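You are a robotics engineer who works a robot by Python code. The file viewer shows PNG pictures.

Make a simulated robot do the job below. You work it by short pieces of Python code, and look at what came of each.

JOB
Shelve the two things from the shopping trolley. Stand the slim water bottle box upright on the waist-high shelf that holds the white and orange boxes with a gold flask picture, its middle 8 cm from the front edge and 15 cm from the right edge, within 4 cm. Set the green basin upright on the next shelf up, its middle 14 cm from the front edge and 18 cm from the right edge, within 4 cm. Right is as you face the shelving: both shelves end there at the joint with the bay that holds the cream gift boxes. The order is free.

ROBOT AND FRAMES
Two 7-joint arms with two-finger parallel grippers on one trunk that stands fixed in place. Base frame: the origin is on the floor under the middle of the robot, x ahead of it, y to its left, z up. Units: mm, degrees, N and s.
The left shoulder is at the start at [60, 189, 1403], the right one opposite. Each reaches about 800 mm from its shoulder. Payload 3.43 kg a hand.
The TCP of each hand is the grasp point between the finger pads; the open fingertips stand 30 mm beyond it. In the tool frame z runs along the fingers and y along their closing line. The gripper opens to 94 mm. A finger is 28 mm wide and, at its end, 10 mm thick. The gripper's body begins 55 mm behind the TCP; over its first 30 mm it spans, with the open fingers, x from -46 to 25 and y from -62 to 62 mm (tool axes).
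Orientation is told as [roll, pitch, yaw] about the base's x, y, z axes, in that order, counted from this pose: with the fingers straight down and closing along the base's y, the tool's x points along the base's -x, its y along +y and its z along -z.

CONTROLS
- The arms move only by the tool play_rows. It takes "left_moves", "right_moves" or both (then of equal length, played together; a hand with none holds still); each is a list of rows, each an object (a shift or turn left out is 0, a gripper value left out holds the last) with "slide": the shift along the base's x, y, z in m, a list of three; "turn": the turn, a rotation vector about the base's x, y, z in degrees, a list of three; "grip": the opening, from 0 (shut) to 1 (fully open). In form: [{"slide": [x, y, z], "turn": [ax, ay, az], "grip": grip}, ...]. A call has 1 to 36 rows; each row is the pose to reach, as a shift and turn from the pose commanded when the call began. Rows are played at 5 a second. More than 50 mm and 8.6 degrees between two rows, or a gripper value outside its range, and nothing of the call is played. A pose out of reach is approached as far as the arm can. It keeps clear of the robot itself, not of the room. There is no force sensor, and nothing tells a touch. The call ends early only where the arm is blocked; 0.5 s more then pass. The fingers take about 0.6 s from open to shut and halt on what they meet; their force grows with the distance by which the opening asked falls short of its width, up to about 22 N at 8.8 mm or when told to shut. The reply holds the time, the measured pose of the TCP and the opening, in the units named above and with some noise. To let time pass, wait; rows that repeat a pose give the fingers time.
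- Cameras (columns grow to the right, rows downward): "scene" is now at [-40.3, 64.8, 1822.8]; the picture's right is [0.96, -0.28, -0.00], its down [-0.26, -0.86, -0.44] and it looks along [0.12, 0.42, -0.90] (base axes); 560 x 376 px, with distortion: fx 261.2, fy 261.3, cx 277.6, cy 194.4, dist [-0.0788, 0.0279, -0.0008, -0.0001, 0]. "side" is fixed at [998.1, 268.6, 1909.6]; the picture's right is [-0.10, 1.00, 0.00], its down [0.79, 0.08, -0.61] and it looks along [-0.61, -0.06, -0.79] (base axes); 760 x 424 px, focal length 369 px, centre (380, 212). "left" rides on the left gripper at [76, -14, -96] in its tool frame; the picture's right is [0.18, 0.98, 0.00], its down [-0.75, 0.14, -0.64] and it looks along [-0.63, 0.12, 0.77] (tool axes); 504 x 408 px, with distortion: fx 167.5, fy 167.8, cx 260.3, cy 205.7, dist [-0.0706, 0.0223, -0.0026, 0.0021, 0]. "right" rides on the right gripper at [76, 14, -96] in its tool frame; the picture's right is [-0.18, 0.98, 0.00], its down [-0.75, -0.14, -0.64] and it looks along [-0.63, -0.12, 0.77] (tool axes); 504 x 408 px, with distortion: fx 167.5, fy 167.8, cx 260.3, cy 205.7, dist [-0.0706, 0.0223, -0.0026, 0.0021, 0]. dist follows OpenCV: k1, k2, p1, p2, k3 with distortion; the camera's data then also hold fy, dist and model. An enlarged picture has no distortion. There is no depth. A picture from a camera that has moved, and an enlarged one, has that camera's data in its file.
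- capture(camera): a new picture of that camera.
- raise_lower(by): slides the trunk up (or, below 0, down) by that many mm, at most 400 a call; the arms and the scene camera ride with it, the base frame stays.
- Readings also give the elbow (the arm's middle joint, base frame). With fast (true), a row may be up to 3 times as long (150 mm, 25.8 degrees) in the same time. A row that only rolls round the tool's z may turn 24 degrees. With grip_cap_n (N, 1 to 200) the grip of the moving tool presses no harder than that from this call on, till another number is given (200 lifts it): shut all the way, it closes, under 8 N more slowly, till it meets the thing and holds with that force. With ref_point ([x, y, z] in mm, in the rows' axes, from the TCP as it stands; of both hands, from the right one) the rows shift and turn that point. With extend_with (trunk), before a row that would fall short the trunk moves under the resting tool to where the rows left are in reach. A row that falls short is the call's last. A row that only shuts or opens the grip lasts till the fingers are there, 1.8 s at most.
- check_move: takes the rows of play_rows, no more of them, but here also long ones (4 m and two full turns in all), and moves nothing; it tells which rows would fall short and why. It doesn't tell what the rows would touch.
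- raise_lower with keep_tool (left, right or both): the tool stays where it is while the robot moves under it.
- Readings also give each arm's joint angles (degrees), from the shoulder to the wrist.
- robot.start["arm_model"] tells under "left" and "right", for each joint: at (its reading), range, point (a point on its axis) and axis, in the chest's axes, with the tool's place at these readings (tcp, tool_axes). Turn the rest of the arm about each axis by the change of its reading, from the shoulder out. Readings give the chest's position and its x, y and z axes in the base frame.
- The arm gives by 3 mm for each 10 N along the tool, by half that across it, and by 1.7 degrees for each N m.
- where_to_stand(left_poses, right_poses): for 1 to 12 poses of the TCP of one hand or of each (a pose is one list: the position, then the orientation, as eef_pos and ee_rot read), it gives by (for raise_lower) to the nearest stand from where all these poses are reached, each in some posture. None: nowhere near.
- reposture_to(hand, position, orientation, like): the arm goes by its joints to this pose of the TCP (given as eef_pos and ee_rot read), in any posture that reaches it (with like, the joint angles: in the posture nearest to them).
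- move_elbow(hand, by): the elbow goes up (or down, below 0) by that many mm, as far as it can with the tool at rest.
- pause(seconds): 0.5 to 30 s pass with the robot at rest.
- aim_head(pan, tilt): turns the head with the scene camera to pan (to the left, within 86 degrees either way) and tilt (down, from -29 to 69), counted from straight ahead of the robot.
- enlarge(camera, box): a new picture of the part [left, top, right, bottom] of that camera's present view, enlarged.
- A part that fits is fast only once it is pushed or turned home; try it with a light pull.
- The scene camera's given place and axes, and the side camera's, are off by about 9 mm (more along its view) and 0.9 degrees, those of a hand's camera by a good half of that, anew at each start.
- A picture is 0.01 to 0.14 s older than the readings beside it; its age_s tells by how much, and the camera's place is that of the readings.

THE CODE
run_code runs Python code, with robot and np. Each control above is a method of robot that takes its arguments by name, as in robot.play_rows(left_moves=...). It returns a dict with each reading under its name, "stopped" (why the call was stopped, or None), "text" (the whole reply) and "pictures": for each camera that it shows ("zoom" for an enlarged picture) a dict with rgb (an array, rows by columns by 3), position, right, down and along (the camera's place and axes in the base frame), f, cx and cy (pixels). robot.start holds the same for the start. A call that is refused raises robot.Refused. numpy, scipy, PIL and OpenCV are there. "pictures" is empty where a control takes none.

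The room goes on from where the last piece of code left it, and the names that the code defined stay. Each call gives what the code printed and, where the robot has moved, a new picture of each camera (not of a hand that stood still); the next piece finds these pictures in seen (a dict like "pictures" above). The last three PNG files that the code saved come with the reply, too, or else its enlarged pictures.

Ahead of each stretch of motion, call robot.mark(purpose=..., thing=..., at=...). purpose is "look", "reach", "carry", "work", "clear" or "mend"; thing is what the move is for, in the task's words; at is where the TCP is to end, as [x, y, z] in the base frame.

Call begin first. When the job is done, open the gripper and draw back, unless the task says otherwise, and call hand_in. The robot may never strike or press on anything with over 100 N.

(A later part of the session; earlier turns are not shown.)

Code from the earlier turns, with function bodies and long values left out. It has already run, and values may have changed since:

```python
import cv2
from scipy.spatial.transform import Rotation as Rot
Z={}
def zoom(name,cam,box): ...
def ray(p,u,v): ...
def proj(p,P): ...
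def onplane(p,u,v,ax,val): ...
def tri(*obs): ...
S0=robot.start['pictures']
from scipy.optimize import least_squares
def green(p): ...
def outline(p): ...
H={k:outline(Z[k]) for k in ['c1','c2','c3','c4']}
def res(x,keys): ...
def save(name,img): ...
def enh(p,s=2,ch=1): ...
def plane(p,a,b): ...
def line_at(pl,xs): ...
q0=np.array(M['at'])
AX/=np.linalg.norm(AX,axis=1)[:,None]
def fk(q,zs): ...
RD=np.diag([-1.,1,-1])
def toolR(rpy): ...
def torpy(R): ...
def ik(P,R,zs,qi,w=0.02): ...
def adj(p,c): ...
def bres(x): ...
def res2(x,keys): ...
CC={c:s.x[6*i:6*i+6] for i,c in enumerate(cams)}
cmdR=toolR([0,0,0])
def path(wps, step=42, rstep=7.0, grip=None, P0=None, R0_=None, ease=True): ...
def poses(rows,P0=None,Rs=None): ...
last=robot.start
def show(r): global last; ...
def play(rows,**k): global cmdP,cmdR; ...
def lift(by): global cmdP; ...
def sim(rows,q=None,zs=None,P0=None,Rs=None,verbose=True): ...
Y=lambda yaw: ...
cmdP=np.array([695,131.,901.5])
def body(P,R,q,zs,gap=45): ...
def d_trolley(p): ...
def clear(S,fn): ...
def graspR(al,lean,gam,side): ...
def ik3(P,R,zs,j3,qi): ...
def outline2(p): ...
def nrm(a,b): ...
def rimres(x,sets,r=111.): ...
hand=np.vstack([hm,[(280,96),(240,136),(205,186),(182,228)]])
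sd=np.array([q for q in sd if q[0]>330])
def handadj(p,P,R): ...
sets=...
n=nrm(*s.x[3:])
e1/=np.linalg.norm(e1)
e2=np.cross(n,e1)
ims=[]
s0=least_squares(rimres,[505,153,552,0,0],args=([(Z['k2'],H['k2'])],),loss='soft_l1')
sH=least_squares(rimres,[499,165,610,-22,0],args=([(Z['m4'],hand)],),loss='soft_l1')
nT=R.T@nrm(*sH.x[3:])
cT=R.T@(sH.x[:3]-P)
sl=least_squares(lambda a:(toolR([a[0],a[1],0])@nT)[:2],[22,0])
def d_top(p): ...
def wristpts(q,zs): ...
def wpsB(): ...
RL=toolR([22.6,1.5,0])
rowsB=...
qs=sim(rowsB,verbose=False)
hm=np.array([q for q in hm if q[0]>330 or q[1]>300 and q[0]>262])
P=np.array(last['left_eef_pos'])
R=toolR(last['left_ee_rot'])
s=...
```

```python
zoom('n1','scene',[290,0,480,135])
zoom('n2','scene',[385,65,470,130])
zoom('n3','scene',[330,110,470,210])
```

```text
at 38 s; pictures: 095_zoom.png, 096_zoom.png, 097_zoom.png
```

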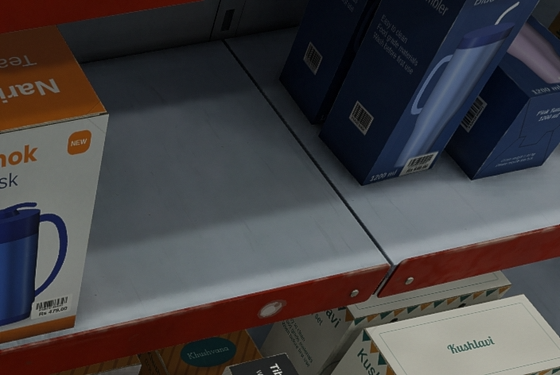

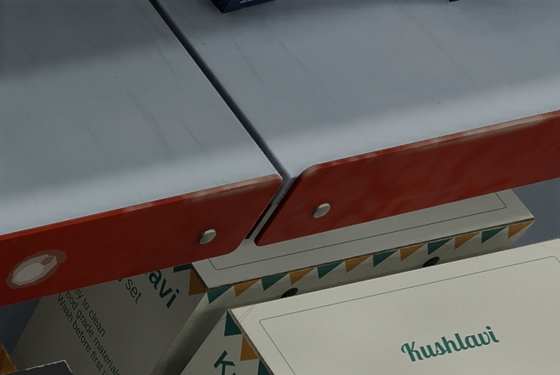

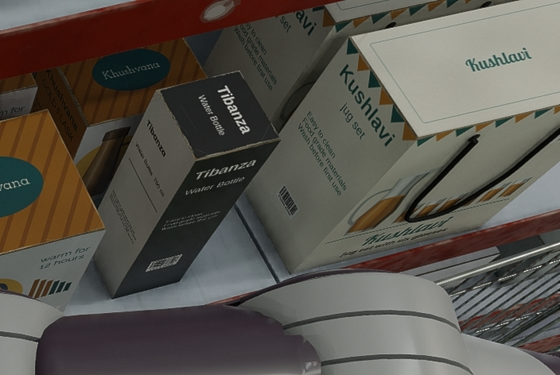

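```python
sc=lambda k:adj(Z[k],CC['scene']);si=lambda k:adj(Z[k],CC['side'])
print('upper joint',tri((sc('n2'),287,177),(si('a5'),209,230)))
print('rivets',tri((sc('n2'),208,236),(si('a5'),158,176)),tri((sc('n2'),321,210),(si('a5'),184,354)))
print('box top',tri((sc('n3'),160,89),(si('j1'),456,56)),tri((sc('n3'),239,71),(si('j1'),463,181)),tri((sc('n3'),278,137),(si('j1'),303,170)),'foot',tri((sc('n3'),113,298),(si('j1'),229,270)))
print('upper rail by scene',onplane(sc('n1'),0,342,2,1213),onplane(sc('n1'),388,263,2,1213),'joint back',onplane(sc('n1'),223,40,2,1213))
```

```text
upper joint (array([ 599.4,  542. , 1213.7]), [0.2, 0.2])
rivets (array([ 561. ,  536.4, 1185.3]), [0.5, 0.5]) (array([ 636.3,  536.3, 1184.6]), [0.4, 0.4])
box top (array([ 409.2,  522.4, 1120.6]), [2.8, 2.8]) (array([ 488.8,  520.4, 1118.7]), [1.0, 1.0]) (array([ 487.8,  439.9, 1117.8]), [2.6, 2.6]) foot (array([406.2, 439.4, 856.2]), [0.0, 0.0])
upper rail by scene [ 117.743  560.738 1213.   ] [ 596.64   546.493 1213.   ] joint back [ 602.66  1021.397 1213.   ]
at 38 s; pictures: none, as the robot has not moved
```

```python
rowsB=path([([490,90,1075],toolR([13,1,0])),([460,190,1255],RL),([430,320,1310],RL),([425,470,1305],RL),([424,573,1294],RL)])
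r=play(rowsB)
zoom('o1','side',[440,110,660,290])
zoom('o2','left',[100,0,504,330])
zoom('o3','scene',[290,0,480,135])
```

```text
stopped None | t 43.2 | tcp [423.1, 570.5, 1295.9] [22.4, 1.7, -0.1] gap 7.0 | q [39.6, 33.4, 14.6, 73.9, -25.2, 47.2, -24.4] | elbow [236.7, 334.9, 1597.6] chest z 1387.3 | cmd [ 424.  573. 1294.] [22.6  1.5 -0. ]
at 43 s; pictures: scene, left, side, 099_zoom.png, 100_zoom.png, 101_zoom.png
```

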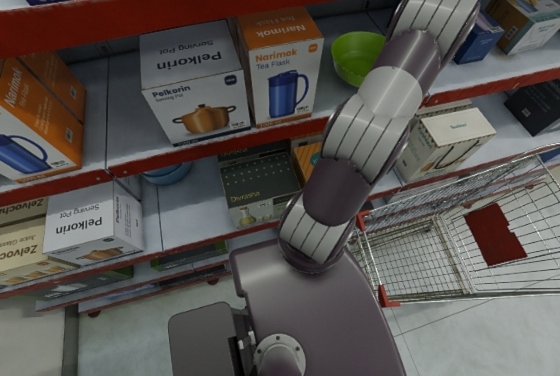

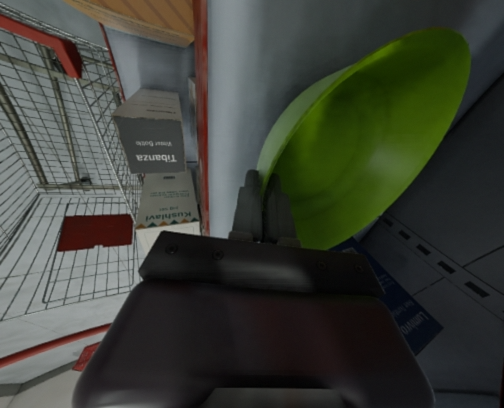

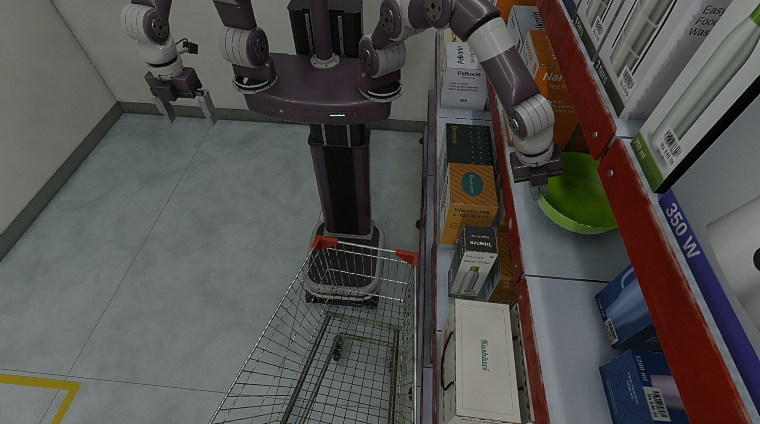

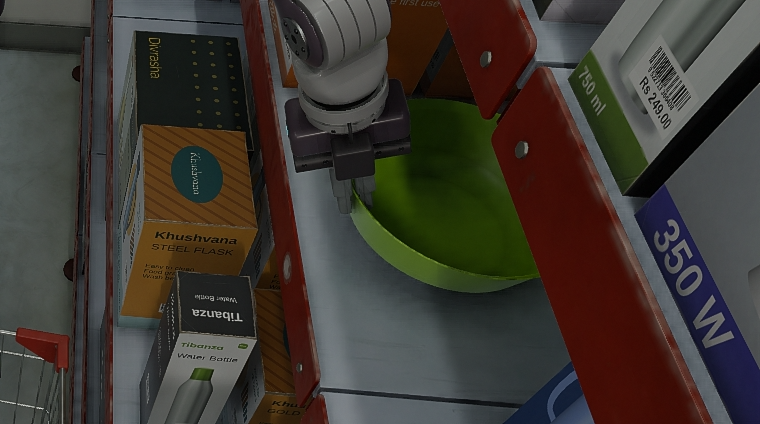

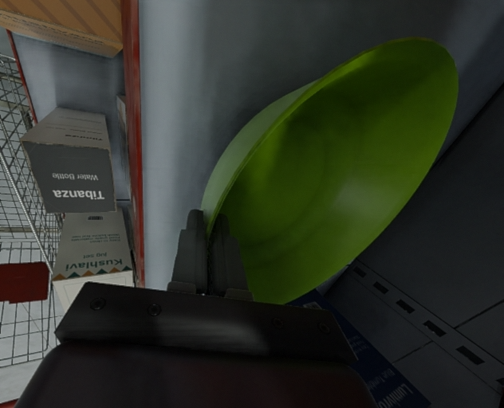

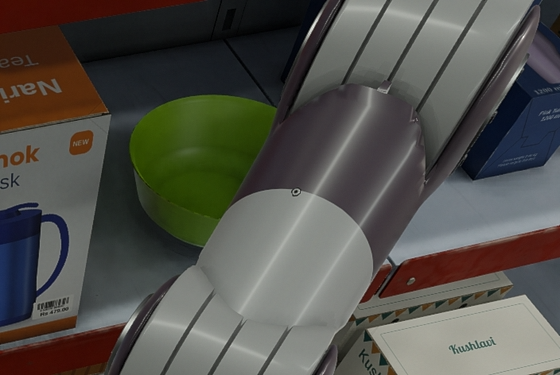

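```python
sets=[(si('o1'),[(413,99),(450,100),(476,107),(353,190),(375,222),(410,250),(450,269),(490,277),(530,277)]),(sc('o3'),[(130,145),(140,120),(165,102),(205,95),(245,99),(275,108),(137,175),(160,198),(190,213),(217,219)])]
s=least_squares(rimres,[418,680,1300,0,0],args=(sets,),loss='soft_l1');print(s.x,np.abs(s.fun).mean())
s=least_squares(lambda x:rimres(np.r_[x[:3],0,0],sets,x[3]),[418,680,1300,111],loss='soft_l1');print(s.x,np.abs(s.fun).mean())
P=np.array(last['left_eef_pos']);R=toolR(last['left_ee_rot'])
ha=handadj(Z['o2'],P,R)
print('front edge by hand cam',onplane(ha,139,10,2,1213),onplane(ha,145,280,2,1213),'by side',onplane(si('o1'),262,10,2,1213),onplane(si('o1'),320,385,2,1213))
```

```text
[ 414.665  674.375 1301.97    -1.114    0.547] 0.8194724013487653
[ 414.888  674.916 1301.573  109.716] 1.464216147686182
front edge by hand cam [ 313.403  543.457 1213.   ] [ 532.674  543.558 1213.   ] by side [  53.505  548.457 1213.   ] [ 593.558  542.767 1213.   ]
at 43 s; pictures: none, as the robot has not moved
```

```python
rows=[{'slide':[0.003*a,0.007*a,-0.021*b],'turn':[0.5*a,0,0]} for a,b in ((0.6,0.3),(1,0.6),(1,0.82),(1,0.95),(1,1))]
r=play(rows)
zoom('p1','side',[440,110,660,290])
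zoom('p2','left',[100,0,504,330])
zoom('p3','scene',[290,0,480,135])
```

```text
stopped None | t 44.6 | tcp [425.9, 578.9, 1276.5] [23.3, 1.4, 0.0] gap 7.0 | q [39.9, 35.7, 15.6, 72.9, -26.9, 44.6, -22.7] | elbow [243.6, 341.2, 1587.6] chest z 1387.4 | cmd [ 427.  580. 1273.] [23.1  1.5  0. ]
at 45 s; pictures: scene, left, side, 104_zoom.png, 105_zoom.png, 106_zoom.png
```

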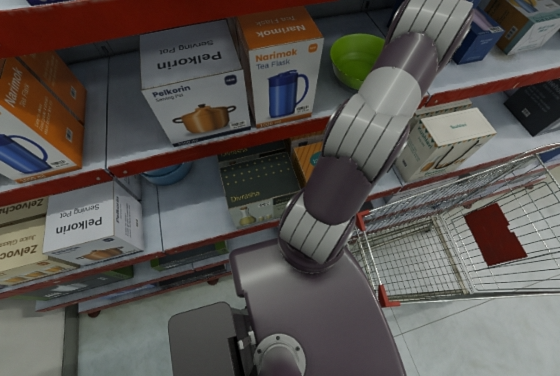

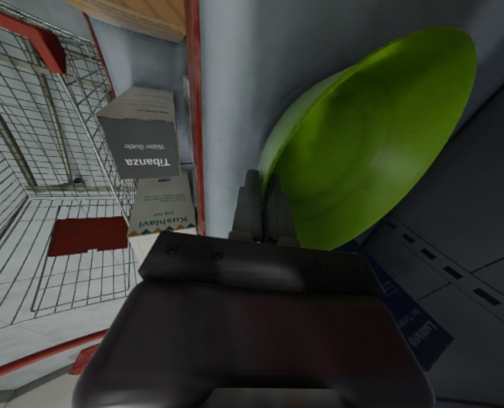

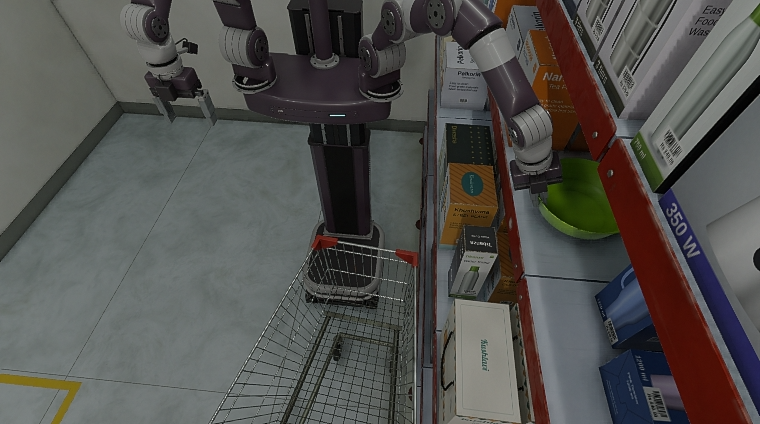

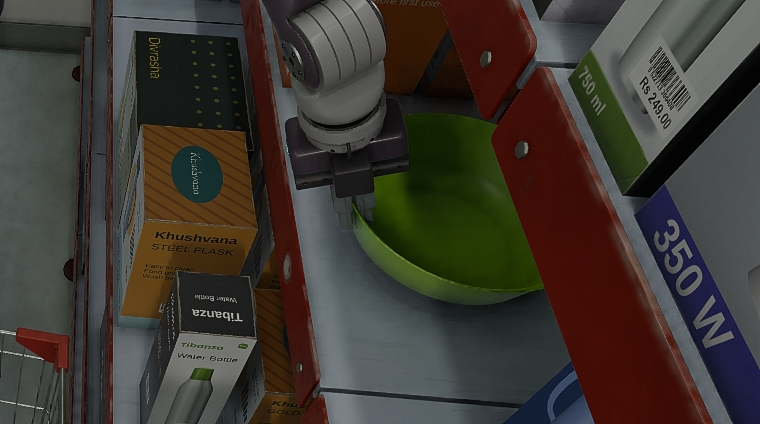

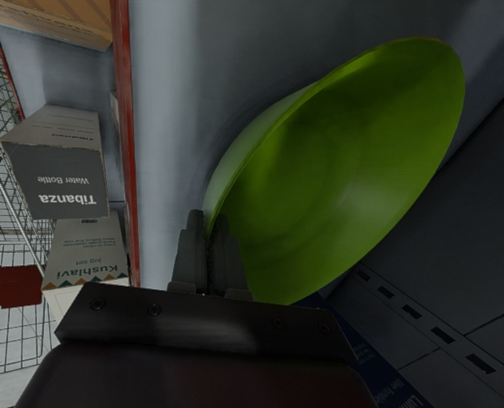

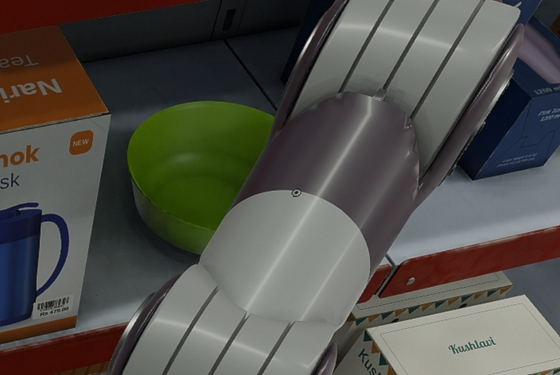

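```python
robot.mark(purpose='clear',thing='green basin',at=[420,280,1340])
op=[{'slide':[0,0,0.001],'turn':[0,0,0],'grip':0.2},{'slide':[0,0,0.002],'turn':[0,0,0],'grip':0.42},{'slide':[0,0,0.002],'turn':[0,0,0],'grip':0.42}]
Pb=cmdP+[0,0,2]
back=path([([427,560,1322],cmdR),([425,505,1345],cmdR),([420,280,1340],toolR([14,0,0]))],step=38,P0=Pb,grip=lambda f:0.42+0.58*min(1,max(0,(f-0.4)/0.4)))
for b in back: b['slide'][2]+=0.002
rows=op+back
print(robot.check_move(left_moves=rows)['text']);qs=sim(rows,verbose=False)
cl=[round(clear(wristpts(q,1387),d_top)) for q in qs];print(cl,np.max(qs,0)[5],[p.round(0).tolist() for p,_ in poses(rows)[:7]])
if min(cl)>12:
    r=play(rows)
    zoom('q1','side',[440,110,660,330])
    zoom('q2','scene',[290,0,480,135])
    zoom('q3','scene',[280,90,480,215])
```

```text
every row is in reach
[27, 27, 27, 14, 12, 35, 70, 105, 138, 169, 200, 229, 247, 255] 53.436127637550406 [[427.0, 580.0, 1274.0], [427.0, 580.0, 1275.0], [427.0, 580.0, 1275.0], [427.0, 576.0, 1294.0], [427.0, 558.0, 1324.0], [426.0, 527.0, 1341.0], [425.0, 491.0, 1345.0]]
at 45 s; pictures: scene, side
```

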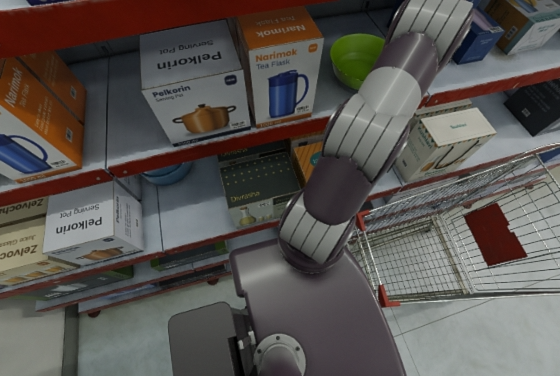

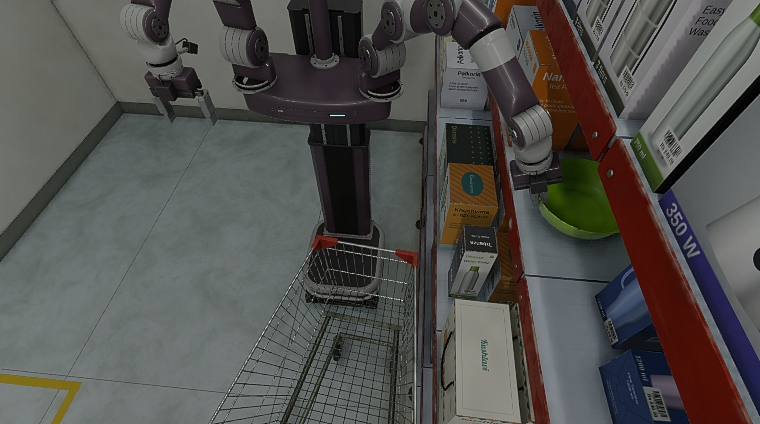

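```python
def row(Pn,rpy,g): return {'slide':[float(a) for a in (np.array(Pn)-cmdP)/1000],'turn':[float(a) for a in Rot.from_matrix(toolR(rpy)@cmdR.T).as_rotvec(degrees=True)],'grip':g}
back=[row([427,570,1287],[24.5,1.5,0],.42),row([427,556,1307],[27,1.5,0],.42),row([427,534,1326],[28,1.4,0],.42),row([426,501,1336],[27,1.2,0],.45),row([425,461,1339],[24.5,1,0],.6),row([424,420,1340],[22,.8,0],.75),row([423,379,1340],[19,.5,0],.9),row([422,338,1340],[16,.3,0],1.),row([421,304,1340],[13.5,.1,0],1.),row([420,284,1340],[12,0,0],1.),row([420,278,1340],[11.5,0,0],1.)]
rows=op+back
print(robot.check_move(left_moves=rows)['text']);qs=sim(rows,verbose=False)
cl=[round(clear(wristpts(q,1387),d_top)) for q in qs];print(cl,np.max(qs,0)[5])
if min(cl)>20:
    r=play(rows)
    zoom('q1','side',[440,110,660,330])
    zoom('q2','scene',[290,0,480,135])
    zoom('q3','scene',[280,90,480,215])
```

```text
every row is in reach
[27, 27, 27, 27, 37, 53, 78, 108, 141, 172, 204, 231, 246, 251] 53.54204116187184
stopped None | t 48.1 | tcp [420.3, 276.9, 1340.7] [11.7, 0.1, 0.0] gap 93.5 | q [7.4, 6.5, 20.1, 98.7, -14.2, 54.0, 0.9] | elbow [177.9, 202.3, 1673.5] chest z 1387.2 | cmd [ 420.  278. 1340.] [11.5  0.   0. ]
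at 48 s; pictures: scene, left, side, 112_zoom.png, 113_zoom.png, 114_zoom.png
```

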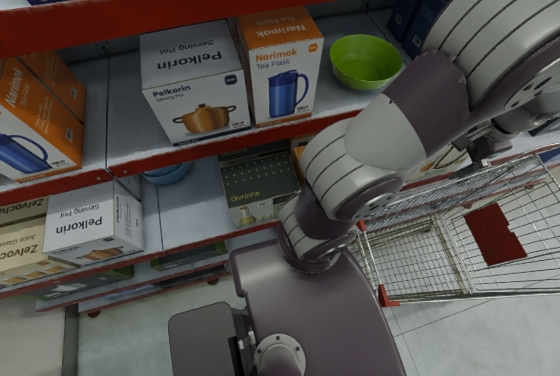

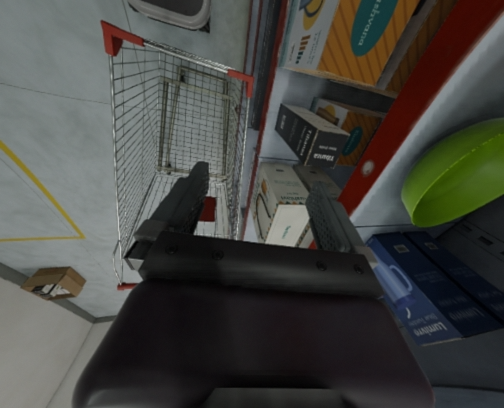

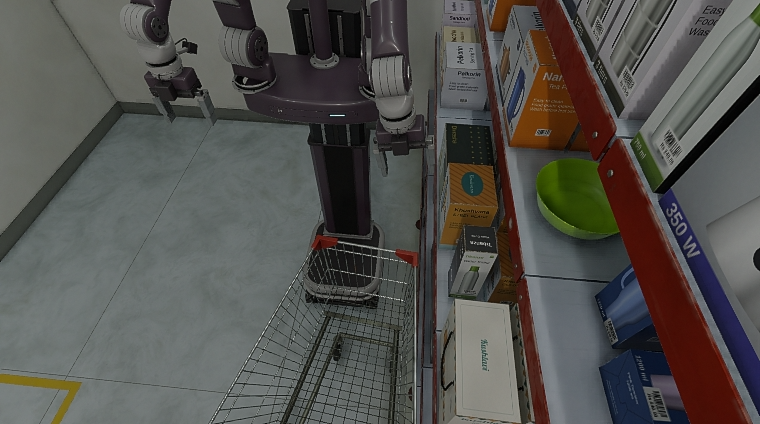

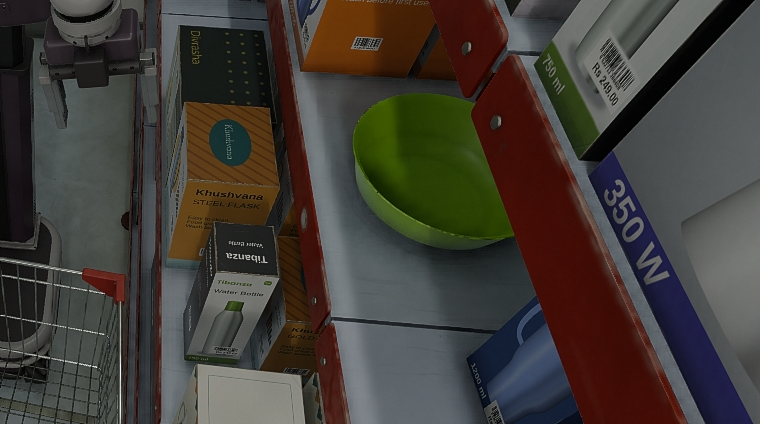

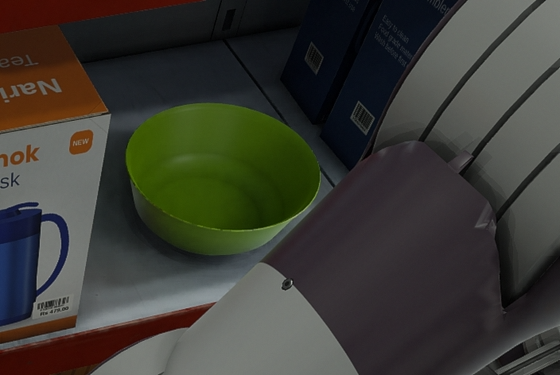

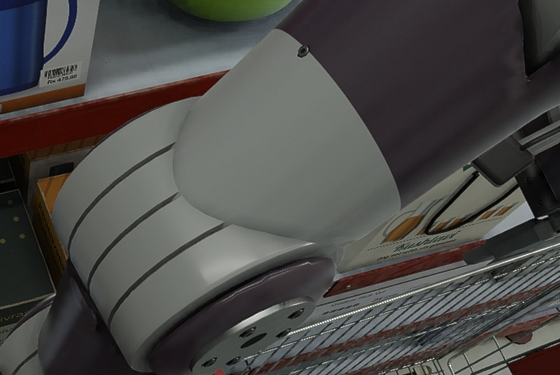

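```python
sets=[(si('q1'),[(353,140),(362,115),(385,98),(420,93),(455,97),(362,171),(385,200),(420,224),(460,237),(500,238)]),(sc('q2'),[(126,155),(137,128),(165,109),(205,102),(250,109),(290,131),(315,160),(320,180),(305,211),(270,226),(230,230),(185,221),(150,200),(131,177)])]
s=least_squares(rimres,[418,680,1283,0,0],args=(sets,),loss='soft_l1');print('basin',s.x,np.abs(s.fun).mean(),'from front',s.x[1]-543,'from joint',598-s.x[0])
tp=[onplane(si('q1'),*uv,2,1119) for uv in[(215,222),(273,226),(278,277),(216,272)]];m=np.mean(tp,0);print('box',m,'from front',m[1]-402,'from joint',598-m[0])
a=S0['side']['rgb'].astype(float);b=robot.capture(camera='side')['pictures']['side']['rgb'].astype(float)
d=cv2.GaussianBlur(np.abs(a-b).max(2),(0,0),1)
save('diff.png',cv2.resize(np.clip(d*5,0,255).astype(np.uint8),None,fx=1.5,fy=1.5))
```

```text
basin [ 417.629  683.097 1285.598   -0.082    0.65 ] 0.9939847118395928 from front 140.09650642206873 from joint 180.37056669747165
box [ 449.019  480.984 1119.   ] from front 78.98400549622346 from joint 148.9807044459618
at 48 s; pictures: diff.png
```

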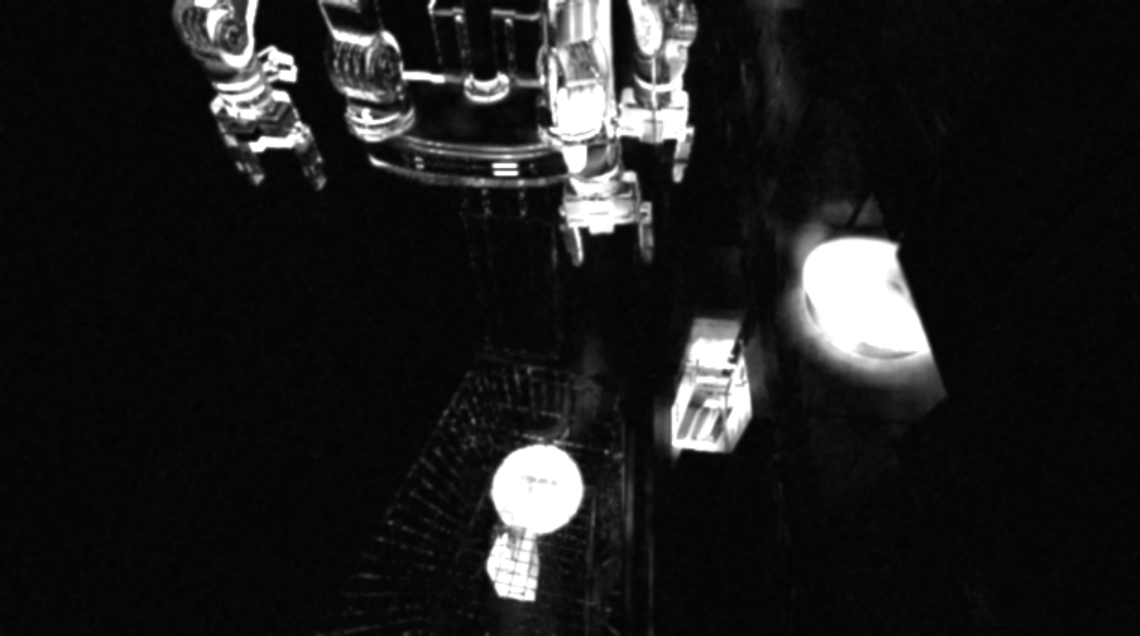

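Request:
hand_in()

```text
Handed in.
```

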